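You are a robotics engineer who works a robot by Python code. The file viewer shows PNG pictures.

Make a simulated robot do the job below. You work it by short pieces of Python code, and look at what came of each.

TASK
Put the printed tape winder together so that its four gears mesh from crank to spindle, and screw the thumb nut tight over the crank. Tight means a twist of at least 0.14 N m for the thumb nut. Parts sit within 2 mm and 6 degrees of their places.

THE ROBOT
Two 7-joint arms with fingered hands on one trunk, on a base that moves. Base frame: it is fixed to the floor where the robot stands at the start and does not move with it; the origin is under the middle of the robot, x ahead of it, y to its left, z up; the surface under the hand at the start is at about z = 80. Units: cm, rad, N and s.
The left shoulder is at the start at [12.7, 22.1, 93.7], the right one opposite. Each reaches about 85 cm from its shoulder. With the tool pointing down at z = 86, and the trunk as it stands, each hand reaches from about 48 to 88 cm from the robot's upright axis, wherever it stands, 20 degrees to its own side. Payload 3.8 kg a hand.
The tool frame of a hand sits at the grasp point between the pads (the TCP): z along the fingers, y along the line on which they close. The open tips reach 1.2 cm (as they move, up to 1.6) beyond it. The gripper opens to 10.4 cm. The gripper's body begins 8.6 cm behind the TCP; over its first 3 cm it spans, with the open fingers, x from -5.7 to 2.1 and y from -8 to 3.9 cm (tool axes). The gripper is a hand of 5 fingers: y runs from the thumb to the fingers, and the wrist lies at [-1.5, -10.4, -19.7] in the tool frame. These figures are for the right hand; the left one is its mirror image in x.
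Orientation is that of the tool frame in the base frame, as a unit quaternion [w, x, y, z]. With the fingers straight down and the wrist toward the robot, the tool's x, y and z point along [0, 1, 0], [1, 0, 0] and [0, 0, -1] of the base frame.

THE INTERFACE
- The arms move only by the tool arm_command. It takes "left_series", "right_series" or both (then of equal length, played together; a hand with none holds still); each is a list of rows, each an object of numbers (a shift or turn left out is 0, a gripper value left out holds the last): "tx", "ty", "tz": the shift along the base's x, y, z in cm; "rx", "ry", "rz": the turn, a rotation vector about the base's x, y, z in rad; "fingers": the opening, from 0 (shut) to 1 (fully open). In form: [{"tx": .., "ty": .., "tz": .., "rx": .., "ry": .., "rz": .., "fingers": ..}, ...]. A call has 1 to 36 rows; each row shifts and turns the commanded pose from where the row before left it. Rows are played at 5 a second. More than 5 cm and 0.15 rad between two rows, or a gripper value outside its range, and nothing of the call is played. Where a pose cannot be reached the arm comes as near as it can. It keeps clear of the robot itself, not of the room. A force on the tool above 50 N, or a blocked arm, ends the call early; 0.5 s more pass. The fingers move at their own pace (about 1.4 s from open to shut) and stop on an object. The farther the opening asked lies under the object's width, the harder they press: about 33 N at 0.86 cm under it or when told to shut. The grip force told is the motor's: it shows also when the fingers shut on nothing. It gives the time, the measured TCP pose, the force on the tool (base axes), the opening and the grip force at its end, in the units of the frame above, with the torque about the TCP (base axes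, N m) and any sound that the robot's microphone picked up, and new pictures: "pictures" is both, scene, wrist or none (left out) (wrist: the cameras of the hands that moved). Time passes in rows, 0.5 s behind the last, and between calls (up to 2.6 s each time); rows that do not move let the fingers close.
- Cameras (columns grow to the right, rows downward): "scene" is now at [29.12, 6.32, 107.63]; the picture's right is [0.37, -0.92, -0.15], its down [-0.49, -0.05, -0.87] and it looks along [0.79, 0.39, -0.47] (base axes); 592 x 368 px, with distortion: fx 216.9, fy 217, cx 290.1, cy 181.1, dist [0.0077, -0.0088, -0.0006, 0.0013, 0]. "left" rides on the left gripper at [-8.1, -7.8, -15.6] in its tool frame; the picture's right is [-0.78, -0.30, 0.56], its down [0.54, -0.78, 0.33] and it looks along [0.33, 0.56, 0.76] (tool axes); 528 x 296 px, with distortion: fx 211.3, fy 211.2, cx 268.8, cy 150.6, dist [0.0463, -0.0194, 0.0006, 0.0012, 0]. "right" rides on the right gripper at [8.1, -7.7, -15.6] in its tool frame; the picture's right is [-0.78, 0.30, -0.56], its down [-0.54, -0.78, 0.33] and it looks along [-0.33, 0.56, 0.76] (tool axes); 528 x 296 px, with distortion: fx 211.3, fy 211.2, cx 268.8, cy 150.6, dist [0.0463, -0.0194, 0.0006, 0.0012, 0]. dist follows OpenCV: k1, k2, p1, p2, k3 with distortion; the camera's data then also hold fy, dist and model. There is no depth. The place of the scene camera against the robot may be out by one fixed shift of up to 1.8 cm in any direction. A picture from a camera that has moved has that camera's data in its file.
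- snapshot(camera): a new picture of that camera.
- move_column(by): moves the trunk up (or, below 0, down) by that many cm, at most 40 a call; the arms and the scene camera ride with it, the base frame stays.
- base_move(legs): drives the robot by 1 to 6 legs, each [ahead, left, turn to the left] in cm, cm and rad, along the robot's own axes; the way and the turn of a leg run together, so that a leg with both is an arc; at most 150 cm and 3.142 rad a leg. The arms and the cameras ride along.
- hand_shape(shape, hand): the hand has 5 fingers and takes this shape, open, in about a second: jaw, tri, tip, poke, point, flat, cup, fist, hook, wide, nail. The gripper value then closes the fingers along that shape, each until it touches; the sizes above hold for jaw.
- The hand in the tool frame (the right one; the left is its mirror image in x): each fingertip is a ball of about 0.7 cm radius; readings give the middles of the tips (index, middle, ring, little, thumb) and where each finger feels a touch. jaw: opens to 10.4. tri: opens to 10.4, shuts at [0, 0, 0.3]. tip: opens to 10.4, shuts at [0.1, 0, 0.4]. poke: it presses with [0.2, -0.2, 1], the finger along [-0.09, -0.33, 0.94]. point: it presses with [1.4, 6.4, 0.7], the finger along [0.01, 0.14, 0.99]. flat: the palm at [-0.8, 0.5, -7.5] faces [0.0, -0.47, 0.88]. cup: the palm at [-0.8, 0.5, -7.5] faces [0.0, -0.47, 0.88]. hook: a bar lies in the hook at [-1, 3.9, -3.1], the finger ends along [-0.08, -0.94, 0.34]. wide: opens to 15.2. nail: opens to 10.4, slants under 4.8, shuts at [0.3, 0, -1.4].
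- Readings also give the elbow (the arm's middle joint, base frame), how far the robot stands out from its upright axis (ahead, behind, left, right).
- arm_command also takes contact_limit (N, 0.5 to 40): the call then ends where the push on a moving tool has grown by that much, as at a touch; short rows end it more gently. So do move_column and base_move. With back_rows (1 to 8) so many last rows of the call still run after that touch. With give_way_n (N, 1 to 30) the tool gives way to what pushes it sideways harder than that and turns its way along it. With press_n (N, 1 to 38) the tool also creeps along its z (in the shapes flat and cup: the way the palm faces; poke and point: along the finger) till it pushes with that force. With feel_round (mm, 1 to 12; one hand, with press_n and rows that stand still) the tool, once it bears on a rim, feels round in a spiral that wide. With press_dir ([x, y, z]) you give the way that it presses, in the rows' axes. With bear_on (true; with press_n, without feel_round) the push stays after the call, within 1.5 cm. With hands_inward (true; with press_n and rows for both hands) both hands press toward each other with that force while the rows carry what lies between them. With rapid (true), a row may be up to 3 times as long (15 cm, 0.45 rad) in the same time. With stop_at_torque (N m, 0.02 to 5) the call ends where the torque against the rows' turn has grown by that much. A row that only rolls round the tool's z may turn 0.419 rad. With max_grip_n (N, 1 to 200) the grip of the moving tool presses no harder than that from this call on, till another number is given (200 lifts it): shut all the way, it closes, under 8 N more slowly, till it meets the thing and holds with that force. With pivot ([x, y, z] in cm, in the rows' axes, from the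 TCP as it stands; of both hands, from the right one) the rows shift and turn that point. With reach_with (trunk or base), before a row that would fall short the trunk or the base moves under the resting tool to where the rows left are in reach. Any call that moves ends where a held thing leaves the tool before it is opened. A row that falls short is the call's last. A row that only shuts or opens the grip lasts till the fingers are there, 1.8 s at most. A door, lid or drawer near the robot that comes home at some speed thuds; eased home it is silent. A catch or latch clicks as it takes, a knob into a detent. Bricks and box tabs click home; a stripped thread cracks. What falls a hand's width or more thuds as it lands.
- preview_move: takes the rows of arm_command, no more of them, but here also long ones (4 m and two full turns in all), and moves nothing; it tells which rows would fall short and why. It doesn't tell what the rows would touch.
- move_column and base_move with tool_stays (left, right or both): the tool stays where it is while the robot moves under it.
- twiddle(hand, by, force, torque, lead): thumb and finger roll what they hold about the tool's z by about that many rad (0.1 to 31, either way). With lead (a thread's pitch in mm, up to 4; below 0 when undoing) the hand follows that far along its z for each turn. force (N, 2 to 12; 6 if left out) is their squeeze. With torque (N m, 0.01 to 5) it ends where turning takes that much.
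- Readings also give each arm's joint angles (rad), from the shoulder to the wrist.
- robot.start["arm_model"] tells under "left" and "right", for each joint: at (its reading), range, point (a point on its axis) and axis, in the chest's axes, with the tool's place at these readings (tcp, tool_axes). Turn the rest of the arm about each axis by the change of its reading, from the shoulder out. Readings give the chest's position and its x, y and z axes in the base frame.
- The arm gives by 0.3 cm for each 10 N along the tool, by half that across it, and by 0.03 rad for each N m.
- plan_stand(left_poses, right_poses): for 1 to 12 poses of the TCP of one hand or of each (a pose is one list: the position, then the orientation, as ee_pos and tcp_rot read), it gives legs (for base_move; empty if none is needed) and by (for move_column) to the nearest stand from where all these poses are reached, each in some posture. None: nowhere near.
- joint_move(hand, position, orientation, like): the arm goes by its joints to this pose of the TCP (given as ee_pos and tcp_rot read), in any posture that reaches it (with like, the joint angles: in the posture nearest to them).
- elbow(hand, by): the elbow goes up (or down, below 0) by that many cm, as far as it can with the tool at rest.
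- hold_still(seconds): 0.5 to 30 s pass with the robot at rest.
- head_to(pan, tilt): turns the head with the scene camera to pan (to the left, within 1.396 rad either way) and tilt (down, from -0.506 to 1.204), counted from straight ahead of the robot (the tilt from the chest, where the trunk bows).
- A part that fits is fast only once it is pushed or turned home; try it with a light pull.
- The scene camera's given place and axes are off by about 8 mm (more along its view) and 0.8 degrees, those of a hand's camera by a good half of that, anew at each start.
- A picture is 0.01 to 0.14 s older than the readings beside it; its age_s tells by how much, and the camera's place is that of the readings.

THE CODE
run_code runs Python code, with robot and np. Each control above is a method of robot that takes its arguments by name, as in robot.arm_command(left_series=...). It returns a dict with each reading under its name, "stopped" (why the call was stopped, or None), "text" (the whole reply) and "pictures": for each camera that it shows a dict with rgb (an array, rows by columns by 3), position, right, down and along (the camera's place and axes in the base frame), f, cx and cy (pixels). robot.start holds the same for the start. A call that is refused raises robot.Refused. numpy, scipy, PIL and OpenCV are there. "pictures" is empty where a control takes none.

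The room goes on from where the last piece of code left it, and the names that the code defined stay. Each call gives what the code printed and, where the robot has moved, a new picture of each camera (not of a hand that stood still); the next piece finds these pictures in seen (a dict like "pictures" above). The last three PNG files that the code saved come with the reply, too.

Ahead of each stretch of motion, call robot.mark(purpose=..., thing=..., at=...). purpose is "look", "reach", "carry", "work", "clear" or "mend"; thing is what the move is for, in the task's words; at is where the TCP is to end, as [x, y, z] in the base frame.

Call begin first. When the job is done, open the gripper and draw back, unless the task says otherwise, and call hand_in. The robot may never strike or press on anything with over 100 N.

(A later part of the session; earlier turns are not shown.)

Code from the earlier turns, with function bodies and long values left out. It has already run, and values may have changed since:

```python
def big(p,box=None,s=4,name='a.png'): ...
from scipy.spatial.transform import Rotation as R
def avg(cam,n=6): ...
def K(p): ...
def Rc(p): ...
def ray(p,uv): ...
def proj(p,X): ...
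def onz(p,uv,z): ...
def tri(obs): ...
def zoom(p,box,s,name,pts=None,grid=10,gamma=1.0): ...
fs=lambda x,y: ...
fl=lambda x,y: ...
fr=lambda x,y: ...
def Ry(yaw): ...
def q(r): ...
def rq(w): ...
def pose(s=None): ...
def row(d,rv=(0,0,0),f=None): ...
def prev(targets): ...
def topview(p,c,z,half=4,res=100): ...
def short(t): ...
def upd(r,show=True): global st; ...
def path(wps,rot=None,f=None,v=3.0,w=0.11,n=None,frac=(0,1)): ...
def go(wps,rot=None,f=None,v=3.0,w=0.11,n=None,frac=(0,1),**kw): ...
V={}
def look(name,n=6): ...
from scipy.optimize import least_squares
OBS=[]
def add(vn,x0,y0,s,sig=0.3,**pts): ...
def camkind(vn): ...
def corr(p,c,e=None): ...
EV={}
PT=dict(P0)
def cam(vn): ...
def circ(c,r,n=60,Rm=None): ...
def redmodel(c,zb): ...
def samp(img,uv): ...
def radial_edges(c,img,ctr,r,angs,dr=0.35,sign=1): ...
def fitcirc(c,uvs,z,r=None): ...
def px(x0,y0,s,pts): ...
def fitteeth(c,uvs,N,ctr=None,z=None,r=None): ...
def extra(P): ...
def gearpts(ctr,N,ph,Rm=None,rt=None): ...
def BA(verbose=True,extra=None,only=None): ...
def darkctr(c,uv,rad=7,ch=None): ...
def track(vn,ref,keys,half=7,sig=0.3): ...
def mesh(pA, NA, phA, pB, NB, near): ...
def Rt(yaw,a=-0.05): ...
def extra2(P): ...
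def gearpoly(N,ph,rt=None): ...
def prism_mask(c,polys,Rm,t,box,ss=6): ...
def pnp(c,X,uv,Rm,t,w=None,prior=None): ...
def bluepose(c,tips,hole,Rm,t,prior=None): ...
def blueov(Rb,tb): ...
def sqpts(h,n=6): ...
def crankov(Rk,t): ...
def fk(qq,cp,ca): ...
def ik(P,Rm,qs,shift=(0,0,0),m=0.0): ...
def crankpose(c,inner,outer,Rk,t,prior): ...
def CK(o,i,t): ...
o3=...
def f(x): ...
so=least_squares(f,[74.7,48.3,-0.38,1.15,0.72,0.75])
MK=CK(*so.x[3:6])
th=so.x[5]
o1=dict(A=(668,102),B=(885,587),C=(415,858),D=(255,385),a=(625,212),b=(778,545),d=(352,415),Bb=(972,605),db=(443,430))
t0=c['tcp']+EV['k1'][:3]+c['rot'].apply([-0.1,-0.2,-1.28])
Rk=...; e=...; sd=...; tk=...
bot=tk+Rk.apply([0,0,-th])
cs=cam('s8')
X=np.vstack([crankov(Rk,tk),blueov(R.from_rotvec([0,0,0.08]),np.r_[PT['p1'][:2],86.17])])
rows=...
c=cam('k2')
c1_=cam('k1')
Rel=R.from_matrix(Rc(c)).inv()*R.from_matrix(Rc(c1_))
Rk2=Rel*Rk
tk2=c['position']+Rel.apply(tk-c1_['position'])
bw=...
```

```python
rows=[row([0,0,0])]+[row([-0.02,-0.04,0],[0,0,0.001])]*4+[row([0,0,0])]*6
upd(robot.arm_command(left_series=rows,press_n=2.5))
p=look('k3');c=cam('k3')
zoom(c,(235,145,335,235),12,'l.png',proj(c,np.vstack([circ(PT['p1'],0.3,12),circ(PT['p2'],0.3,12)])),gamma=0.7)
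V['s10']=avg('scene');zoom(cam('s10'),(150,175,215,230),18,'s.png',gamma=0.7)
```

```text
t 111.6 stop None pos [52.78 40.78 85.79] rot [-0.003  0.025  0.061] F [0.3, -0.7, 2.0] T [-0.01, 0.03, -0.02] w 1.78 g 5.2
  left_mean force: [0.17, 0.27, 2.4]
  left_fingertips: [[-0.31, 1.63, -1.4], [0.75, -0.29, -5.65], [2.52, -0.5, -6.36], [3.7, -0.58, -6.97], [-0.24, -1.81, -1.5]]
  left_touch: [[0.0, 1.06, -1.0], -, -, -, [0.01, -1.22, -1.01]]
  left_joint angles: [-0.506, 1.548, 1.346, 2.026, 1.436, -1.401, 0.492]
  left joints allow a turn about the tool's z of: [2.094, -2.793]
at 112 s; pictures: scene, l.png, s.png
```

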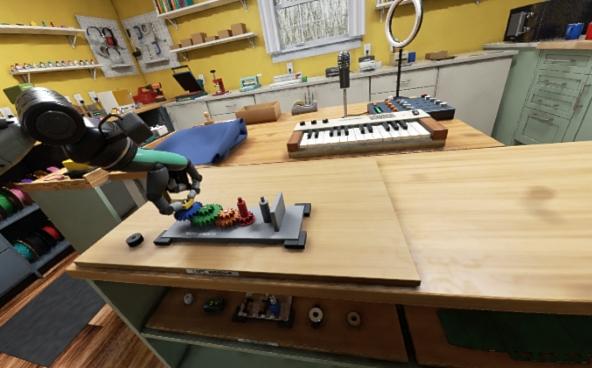

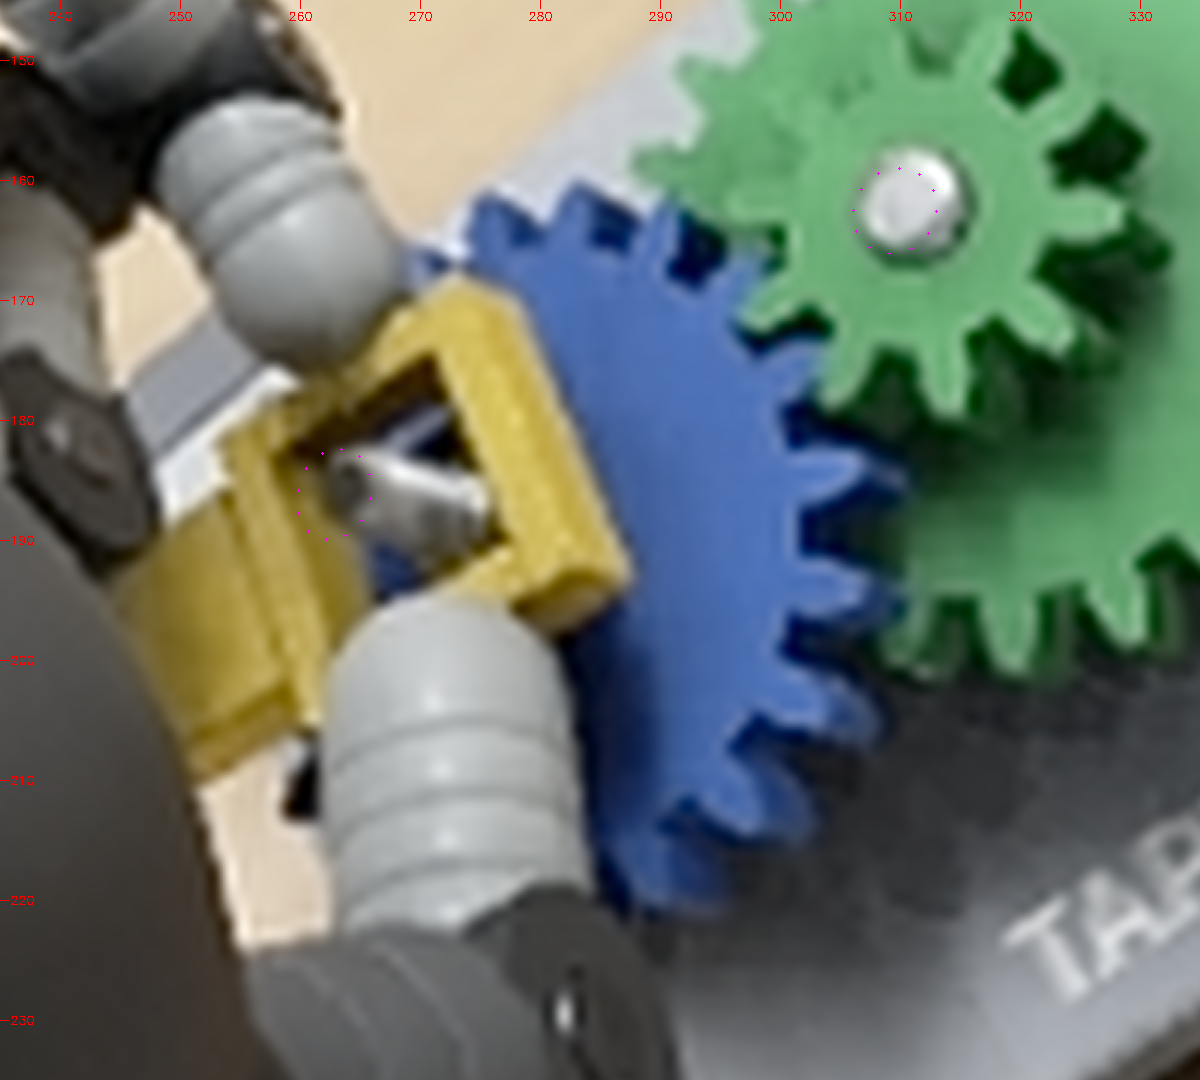

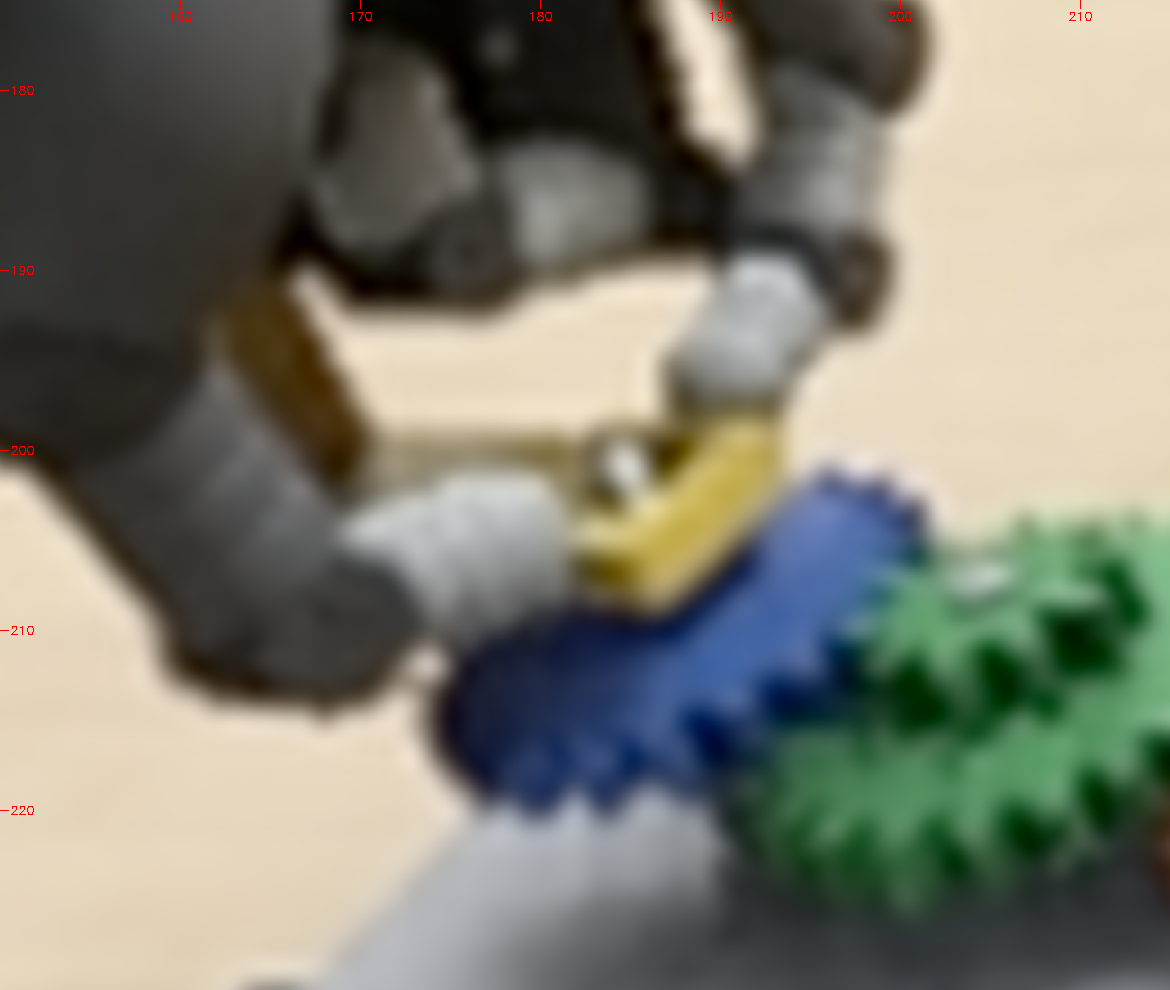

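```python
track('k3','k2',['cFL','p2','p3','red4','roller'],half=4)
BA(extra=extra2,only=['k2','k3','p1','p2'])
c=cam('k3');print('cam tcp',[ (v,(V[v]['position']-V[v]['rot'].apply([-8.1,-7.8,-15.6])).round(2),V[v]['tcp']) for v in('k1','k2','k3')])
bt=px(235,145,12,[(868,465),(868,585),(835,715),(758,835),(665,908),(812,345),(746,255),(662,200),(572,183),(482,195)])
print(fitteeth(c,bt,20,np.r_[PT['p1'][:2],85.4]),fitteeth(c,bt,20,z=85.36,r=2.69))
zoom(c,(240,163,295,215),20,'l.png',gamma=0.55)
ca=cam('k1');sq=np.c_[sqpts(0.69,5),np.zeros(20)];Rq=R.from_rotvec([0,0,0.085])
zoom(ca,(270,175,310,215),24,'r.png',proj(ca,np.vstack([Rq.apply(sq)+[*PT['p1'][:2],z] for z in(85.36,86.18)])),gamma=0.6)
ca=cam('i5')
zoom(ca,(275,185,312,220),28,'s.png',proj(ca,np.vstack([Rq.apply(sq)+[*PT['p1'][:2],z] for z in(85.36,86.18)])),gamma=0.6)
```

```text
cFL [ 0.87 -0.44] 0.991
p2 [ 1.42 -0.64] 0.967
p3 [ 1.68 -0.67] 0.991
red4 [ 2.19 -1.32] 0.986
roller [ 2.79 -1.99] 0.991
cost 89.0 363 L [-0.2442  0.2407  0.8506 -0.001   0.0046 -0.0028]
k2 [-0.1884 -0.0051 -0.0177  0.0006  0.0002 -0.    ]
k3 [ 0.0064  0.1185 -0.0205  0.0006  0.0001  0.0008]
p1 [52.82 40.65 87.49] maxerr 0.6
p2 [53.58 36.94 85.59] maxerr 0.5
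cam tcp [('k1', array([52.89, 40.69, 87.37]), array([52.98, 40.8 , 87.46])), ('k2', array([53.16, 40.91, 85.82]), array([52.95, 40.91, 85.82])), ('k3', array([52.91, 40.64, 85.83]), array([52.78, 40.78, 85.79]))]
(array([52.81801845, 40.64921686, 85.36354424,  2.72189402,  0.09114159]), np.float64(0.5083406528189471)) (array([52.77028896, 40.65164184, 85.36000666,  2.69003876,  0.10257956]), np.float64(0.48562232333334937))
at 112 s; pictures: l.png, r.png, s.png
```

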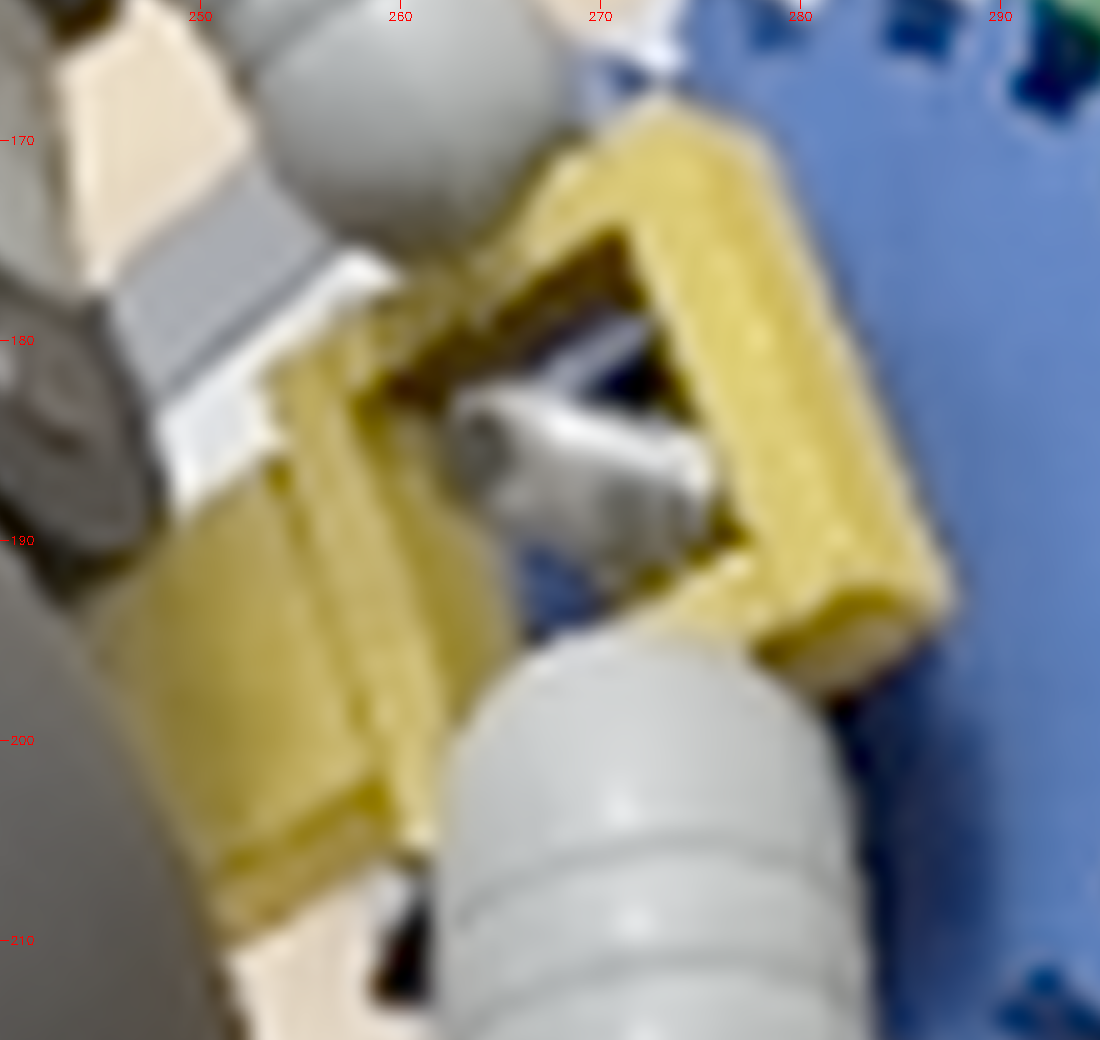

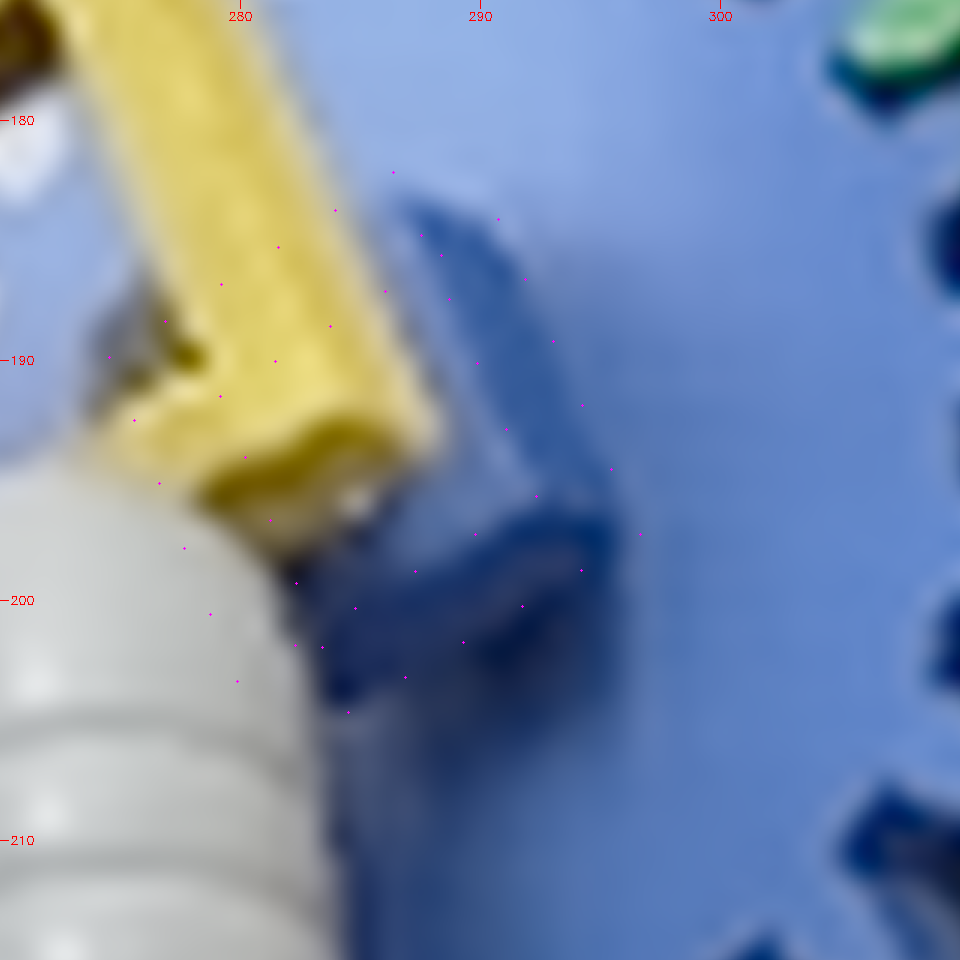

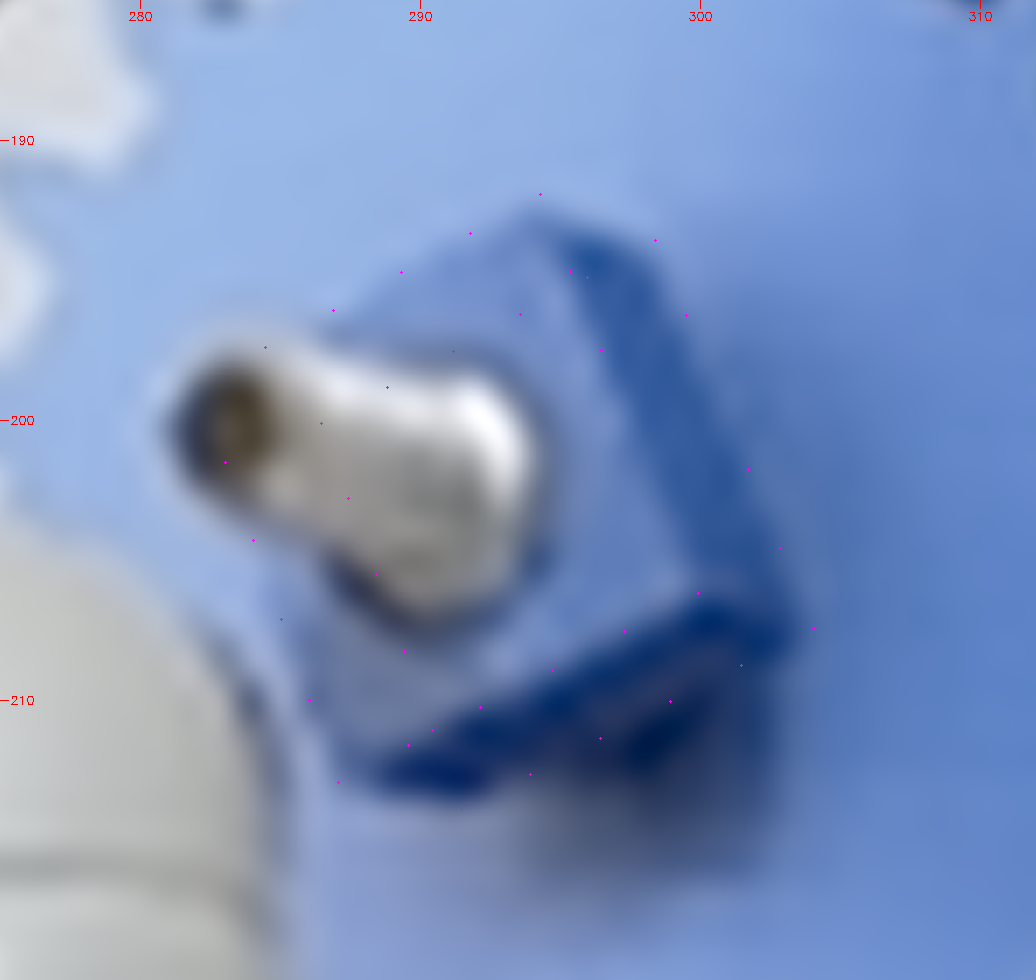

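```python
o3_=dict(A=(665,95),B=(880,585),C=(412,860),D=(255,378),a=(622,215),b=(762,545),d=(348,408),Bb=(958,607),Ab=(765,140),db=(443,425))
c=cam('k3')
for dims in((1.129,0.74,0.696),(1.15,0.75,0.71)):
  MK=CK(*dims)
  for w in(0.01,50):
    Rk3,tk3,e,sd=pnp(c,np.array([MK[k] for k in o3_]),px(240,163,20,o3_.values()),R.from_rotvec([0,0,0.09]),np.r_[PT['p1'][:2],86.2+dims[2]],prior=np.array([0,0,w,5,5,0]))
    print(dims,w,Rk3.as_rotvec().round(3),(tk3+Rk3.apply([0,0,-dims[2]])).round(3),round(e,2))
print(PT['p1'])
X=np.vstack([Rq.apply(np.c_[sqpts(0.69,12),np.zeros(48)])+[52.79,40.65,86.18],circ([52.79,40.65,86.25],0.4,30)])
zoom(c,(252,168,290,202),28,'l.png',proj(c,X),gamma=0.5)
ca=cam('k2');zoom(ca,(252,168,290,202),28,'r.png',proj(ca,X),gamma=0.5)
```

```text
(1.129, 0.74, 0.696) 0.01 [ 0.018 -0.011  0.079] [52.807 40.631 86.371] 0.23
(1.129, 0.74, 0.696) 50 [ 0.025 -0.023  0.078] [52.891 40.725 86.201] 0.25
(1.15, 0.75, 0.71) 0.01 [ 0.02  -0.012  0.079] [52.927 40.775 86.101] 0.23
(1.15, 0.75, 0.71) 50 [ 0.015 -0.005  0.08 ] [52.878 40.72  86.2  ] 0.24
[52.81805355 40.64918765 87.49498454]
at 112 s; pictures: l.png, r.png
```

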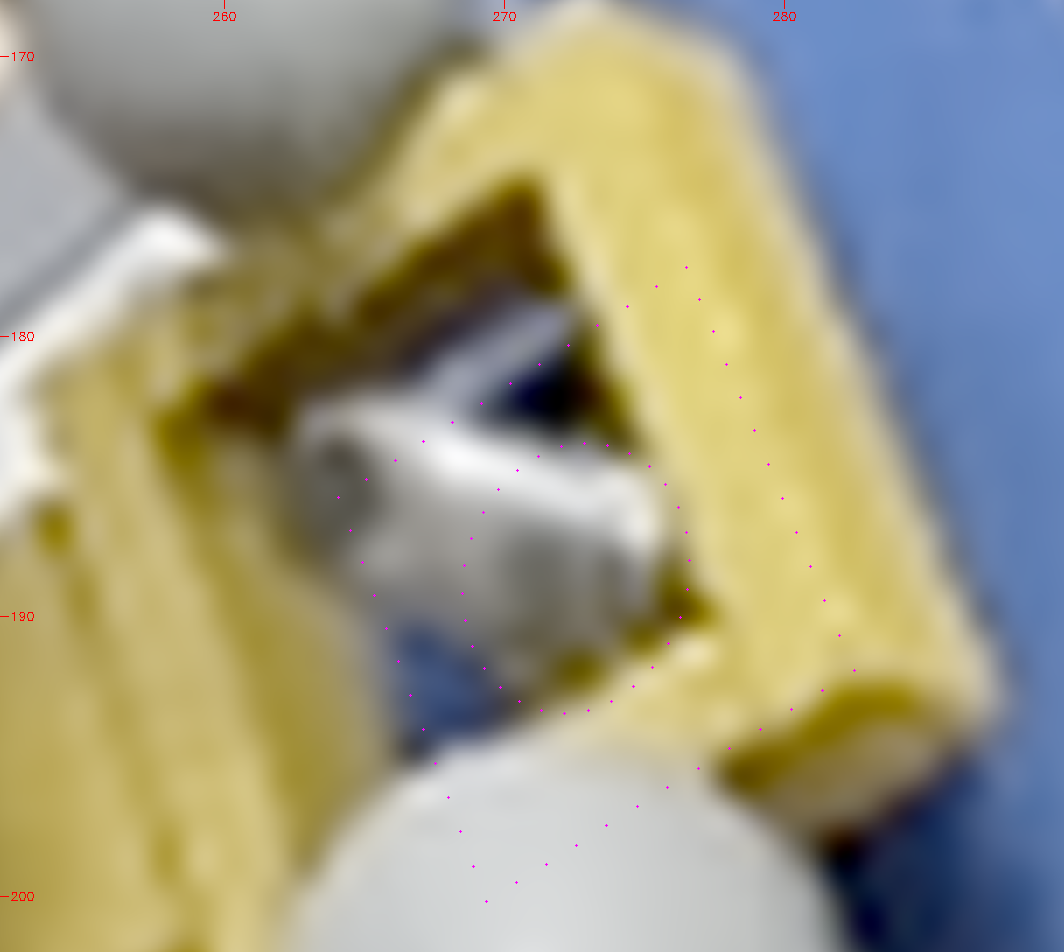

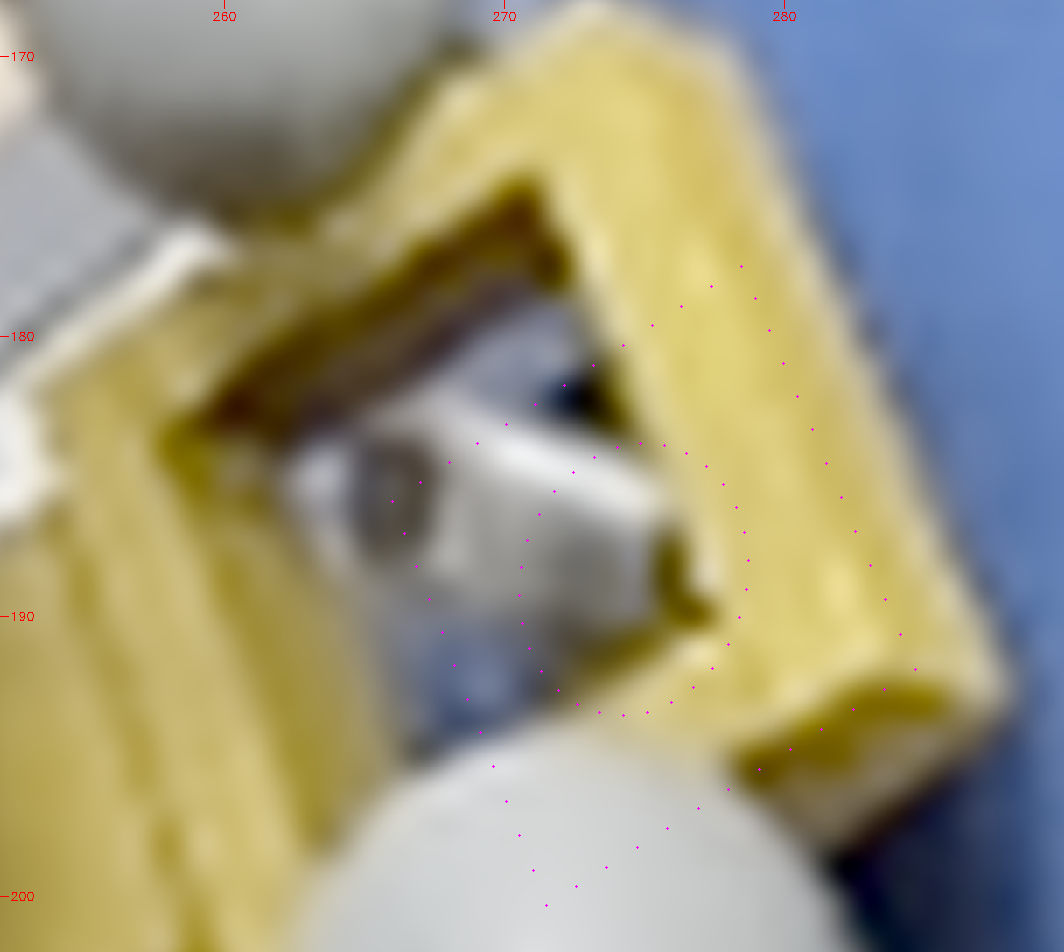

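```python
rows=[row([-0.035,-0.018,0],[0,0,0.002])]*3+[row([0,0,0])]*9
upd(robot.arm_command(left_series=rows,press_n=3))
p=look('k4');c=cam('k4')
zoom(c,(235,145,335,235),12,'l.png',proj(c,np.vstack([circ(PT['p1'],0.3,12),circ(PT['p2'],0.3,12)])),gamma=0.7)
V['s11']=avg('scene');zoom(cam('s11'),(150,175,215,230),18,'s.png',gamma=0.7)
```

```text
t 114.2 stop None pos [52.67 40.76 84.84] rot [-0.003  0.023  0.061] F [0.0, 0.4, 3.6] T [0.05, 0.04, 0.01] w 1.78 g 5.1
  left_mean force: [0.36, 0.09, 0.71]
  left_fingertips: [[-0.32, 1.62, -1.34], [0.75, -0.29, -5.65], [2.52, -0.5, -6.36], [3.7, -0.58, -6.97], [-0.24, -1.81, -1.5]]
  left_touch: [[0.01, 1.11, -1.03], -, -, -, [-0.03, -1.17, -0.81]]
  left_joint angles: [-0.513, 1.532, 1.332, 2.042, 1.422, -1.382, 0.496]
  left joints allow a turn about the tool's z of: [2.967, -2.793]
at 114 s; pictures: scene, left, l.png, s.png
```

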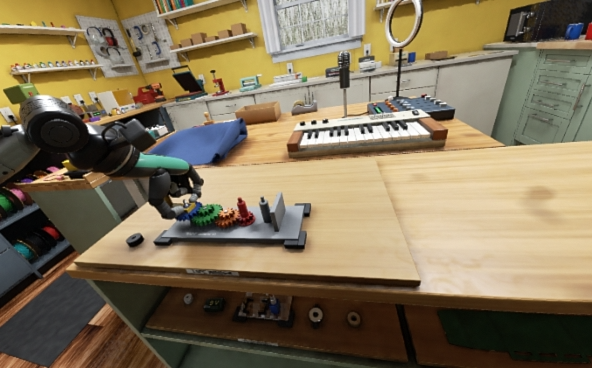

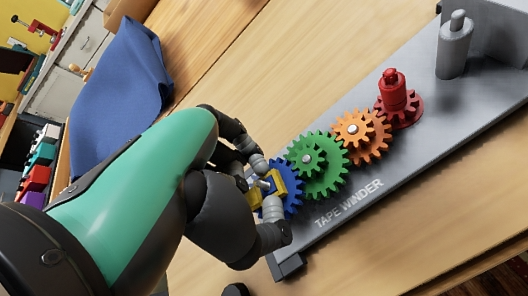

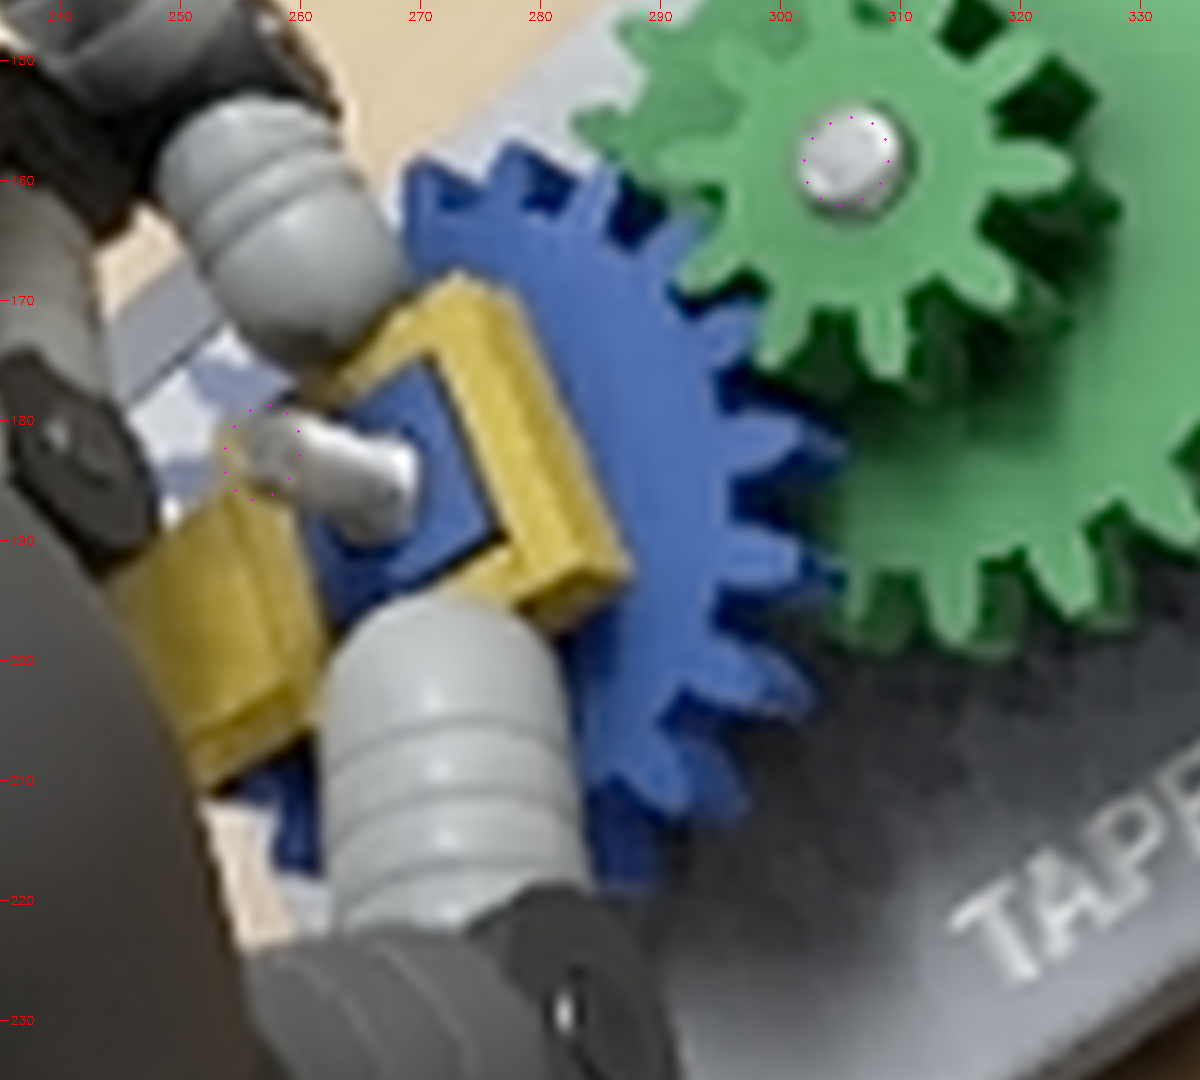

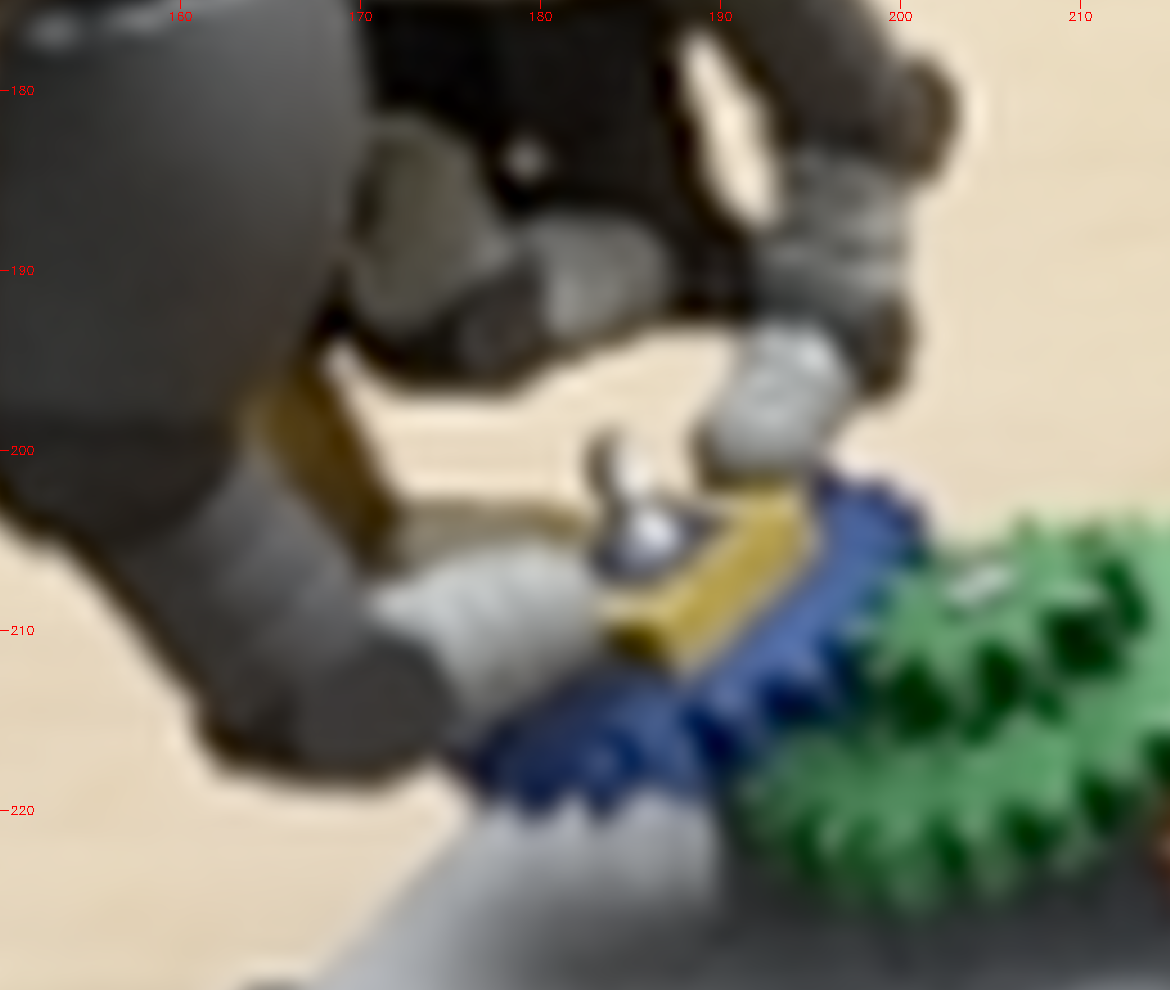

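```python
robot.mark(purpose='clear',thing='crank',at=[52.4,40.9,88.9])
upd(robot.arm_command(left_series=[row([0,0,0.1],f=0.29),row([0,0,0.3],f=0.29),row([0,0,1.0],[0,-0.008,0],f=0.33),row([0,0,1.5],[0,-0.008,0],f=0.38),row([-0.3,0.1,1.2],[0,-0.008,0])]))
p=look('k5');c=cam('k5')
zoom(c,(235,140,355,250),9,'r.png',proj(c,np.vstack([circ(PT['p1'],0.3,12),circ(PT['p2'],0.3,12)])),gamma=0.8)
T=PT['nut']-Ry(0.06).apply([-0.15,-0.15,0]);T[2]=82.6
rows=path([[49.5,43.8,89.2],[46.6,48.8,85.8],T+[0,0,1],T],0.06,f=0.38,v=2.0)
pv=short(robot.preview_move(left_series=rows)['text']);print(len(rows),pv)
if pv.startswith('every'):
    robot.mark(purpose='reach',thing='thumb nut',at=[T[0],T[1],80.8])
    upd(robot.arm_command(left_series=rows))
    p=look('m1');c=cam('m1')
    zoom(c,(235,145,325,235),12,'l.png',proj(c,np.vstack([circ(PT['nut'],0.3,12),circ(PT['nut'],1.4,36),circ(PT['nut']-[0,0,1.15],1.4,36)])),gamma=0.55)
V['s12']=avg('scene');zoom(cam('s12'),(140,170,280,240),9,'s.png',gamma=0.8)
```

```text
t 115.7 stop None pos [52.54 40.78 88.93] rot [-0.001  0.004  0.069] F [0.3, 0.2, 0.2] T [0.0, 0.02, -0.03] w 4.07 g 0.1
  left_fingertips: [[-0.25, 2.69, -1.37], [0.85, -0.4, -4.78], [2.41, -0.56, -5.7], [3.63, -0.77, -6.26], [-0.17, -2.81, -1.47]]
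  left_joint angles: [-0.445, 1.566, 1.372, 2.012, 1.461, -1.459, 0.49]
  left joints allow a turn about the tool's z of: [2.094, -2.618]
11 every row is in reach
t 118.3 stop None pos [46.03 49.9  82.6 ] rot [0.    0.    0.058] F [0.3, -0.1, 0.6] T [0.01, -0.02, 0.03] w 4.08 g 0.2
  left_fingertips: [[-0.25, 2.69, -1.37], [0.78, -0.39, -4.73], [2.52, -0.74, -5.5], [3.63, -0.8, -6.18], [-0.17, -2.81, -1.47]]
  left_joint angles: [-0.449, 1.194, 1.342, 2.058, 1.422, -1.422, 0.164]
  left joints allow a turn about the tool's z of: [1.92, -1.396]
at 118 s; pictures: scene, left, r.png, l.png, s.png
```

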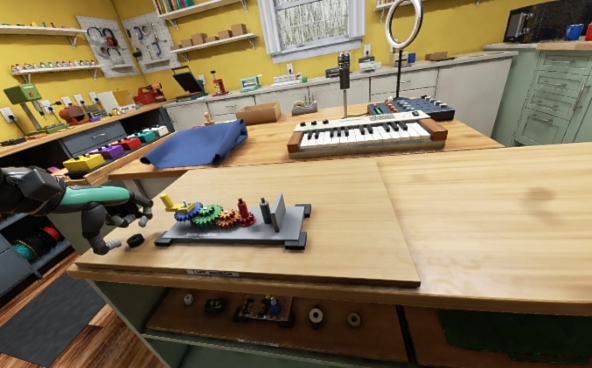

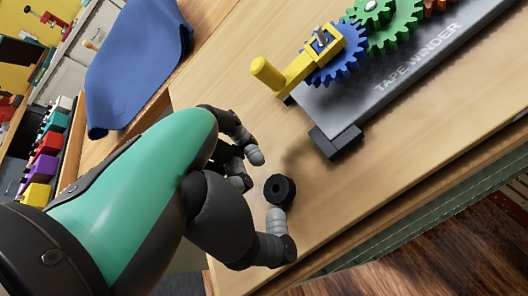

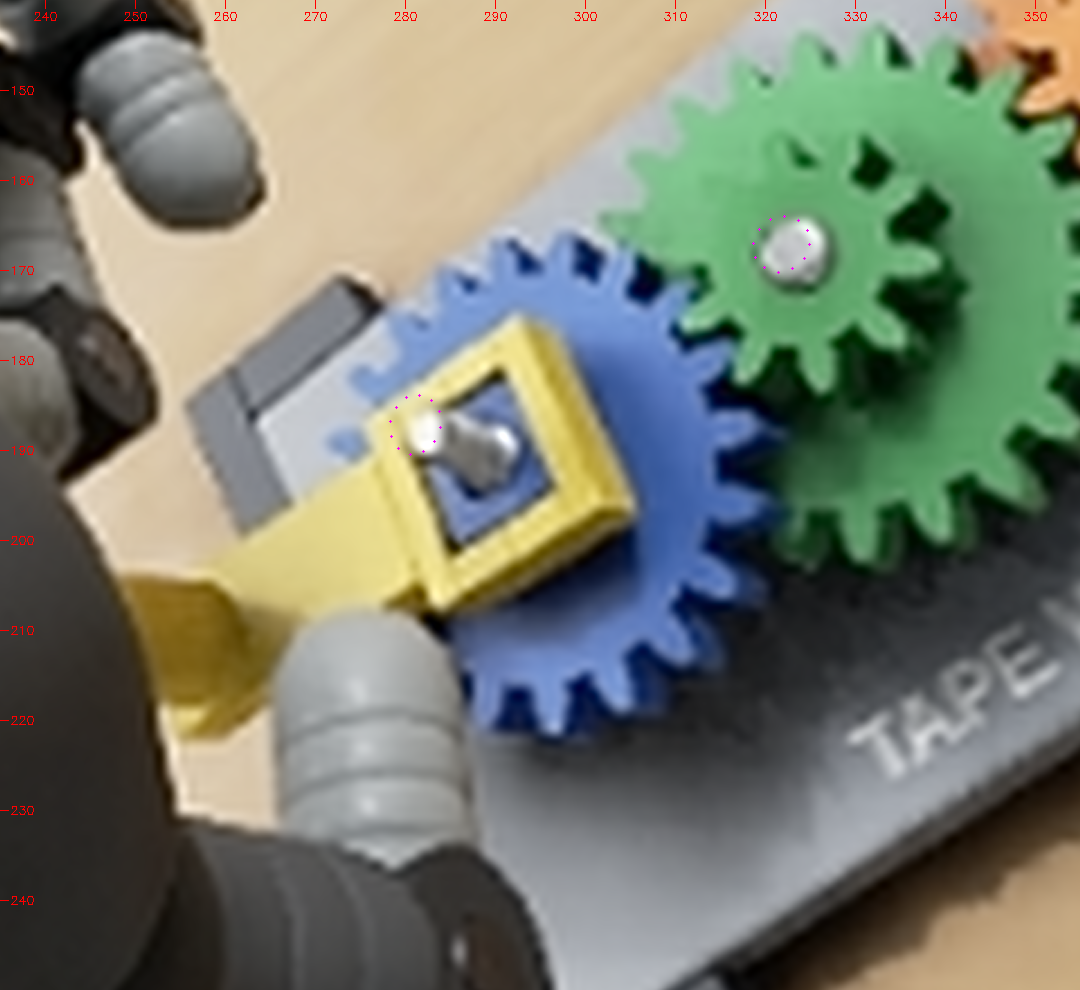

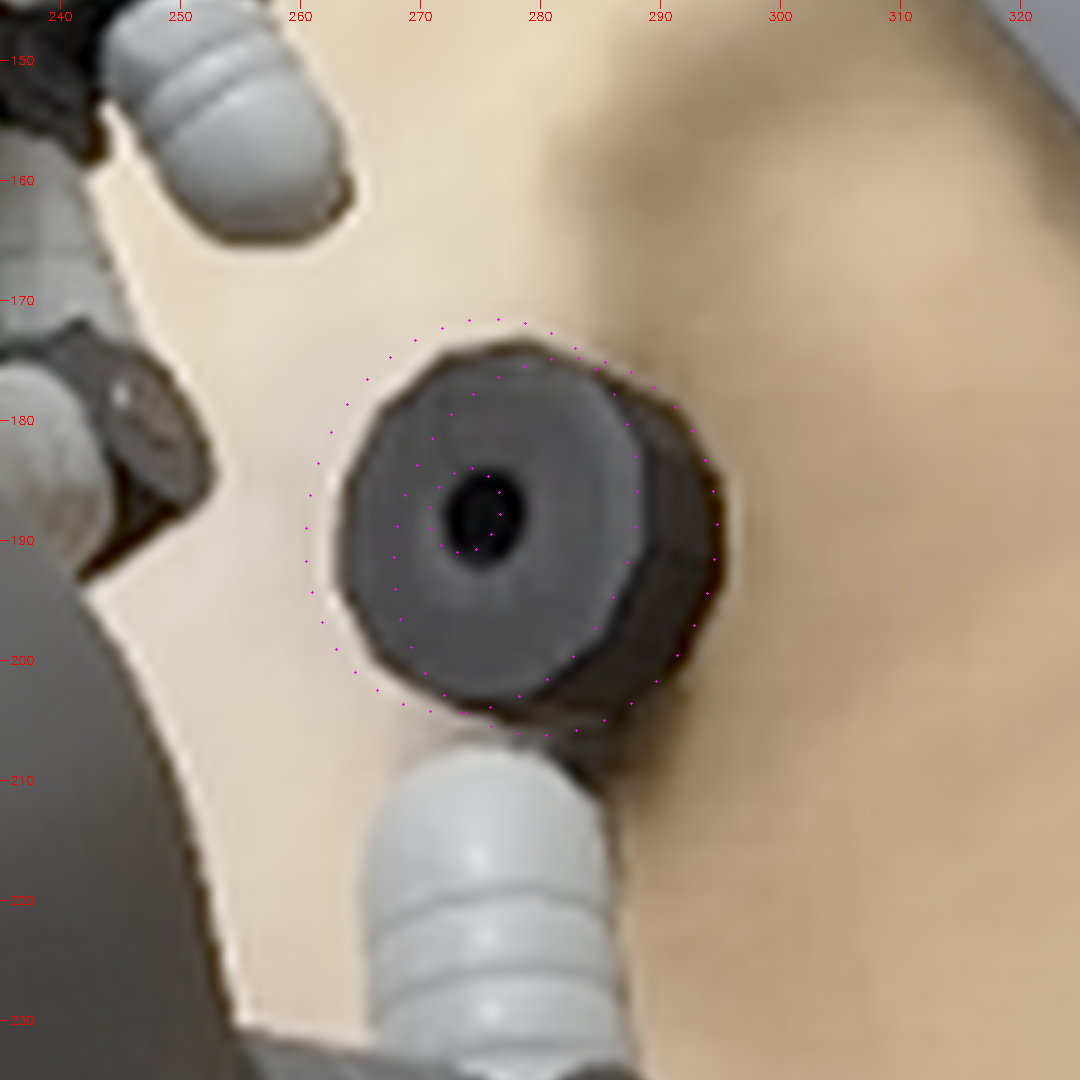

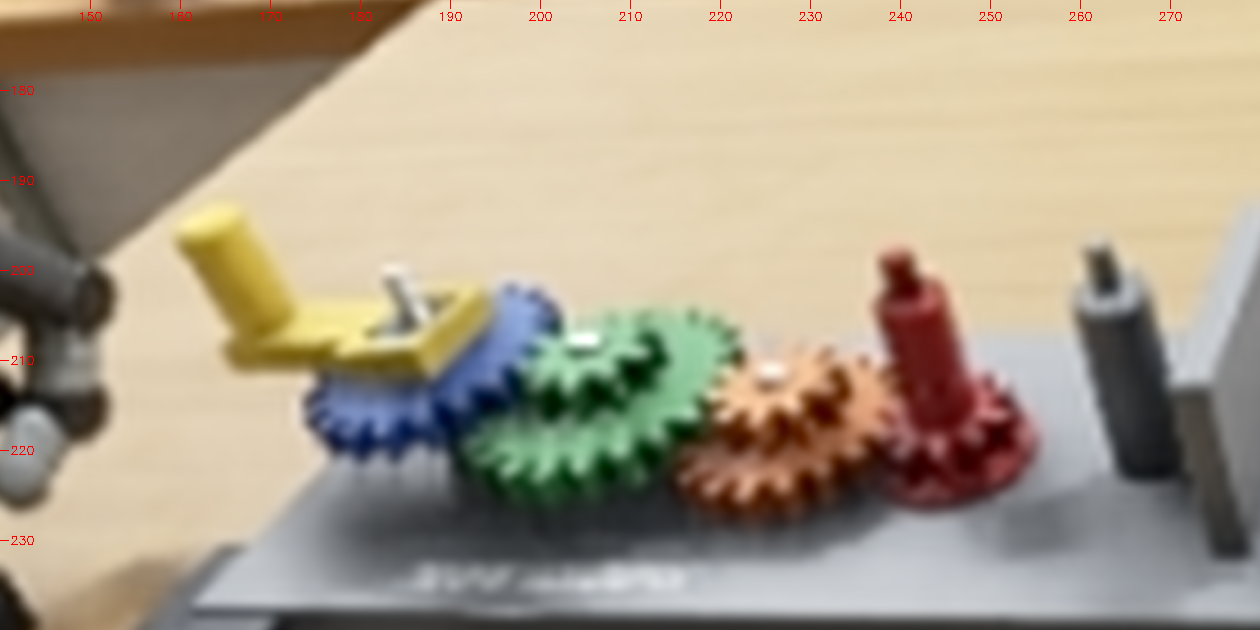

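```python
track('k5','k1',['cFL','p2','p3','red4','roller'],half=4)
add('k5',235,140,9,0.4,p1=(424,432))
c=cam('m1');uvn,rad=darkctr(c,(275.4,188.1),rad=6);print(uvn,rad);OBS.append(('nut','m1',tuple(uvn),0.3))
zoom(c,(240,0,400,170),7,'l.png',proj(c,[PT['p1'],PT['p2'],PT['cFL']]),gamma=0.8)
zoom(cam('k5'),(245,168,312,226),17,'r.png',gamma=0.7)
zoom(cam('s12'),(155,188,210,226),22,'s.png',gamma=0.8)
```

```text
cFL [ 2.6  -0.02] 0.761
p2 [1.49 0.84] 0.976
p3 [1.75 0.89] 0.975
red4 [1.97 0.65] 0.987
roller [2.22 0.5 ] 0.981
[275.41652818 187.95089953] 3.934817887483288
at 118 s; pictures: l.png, r.png, s.png
```

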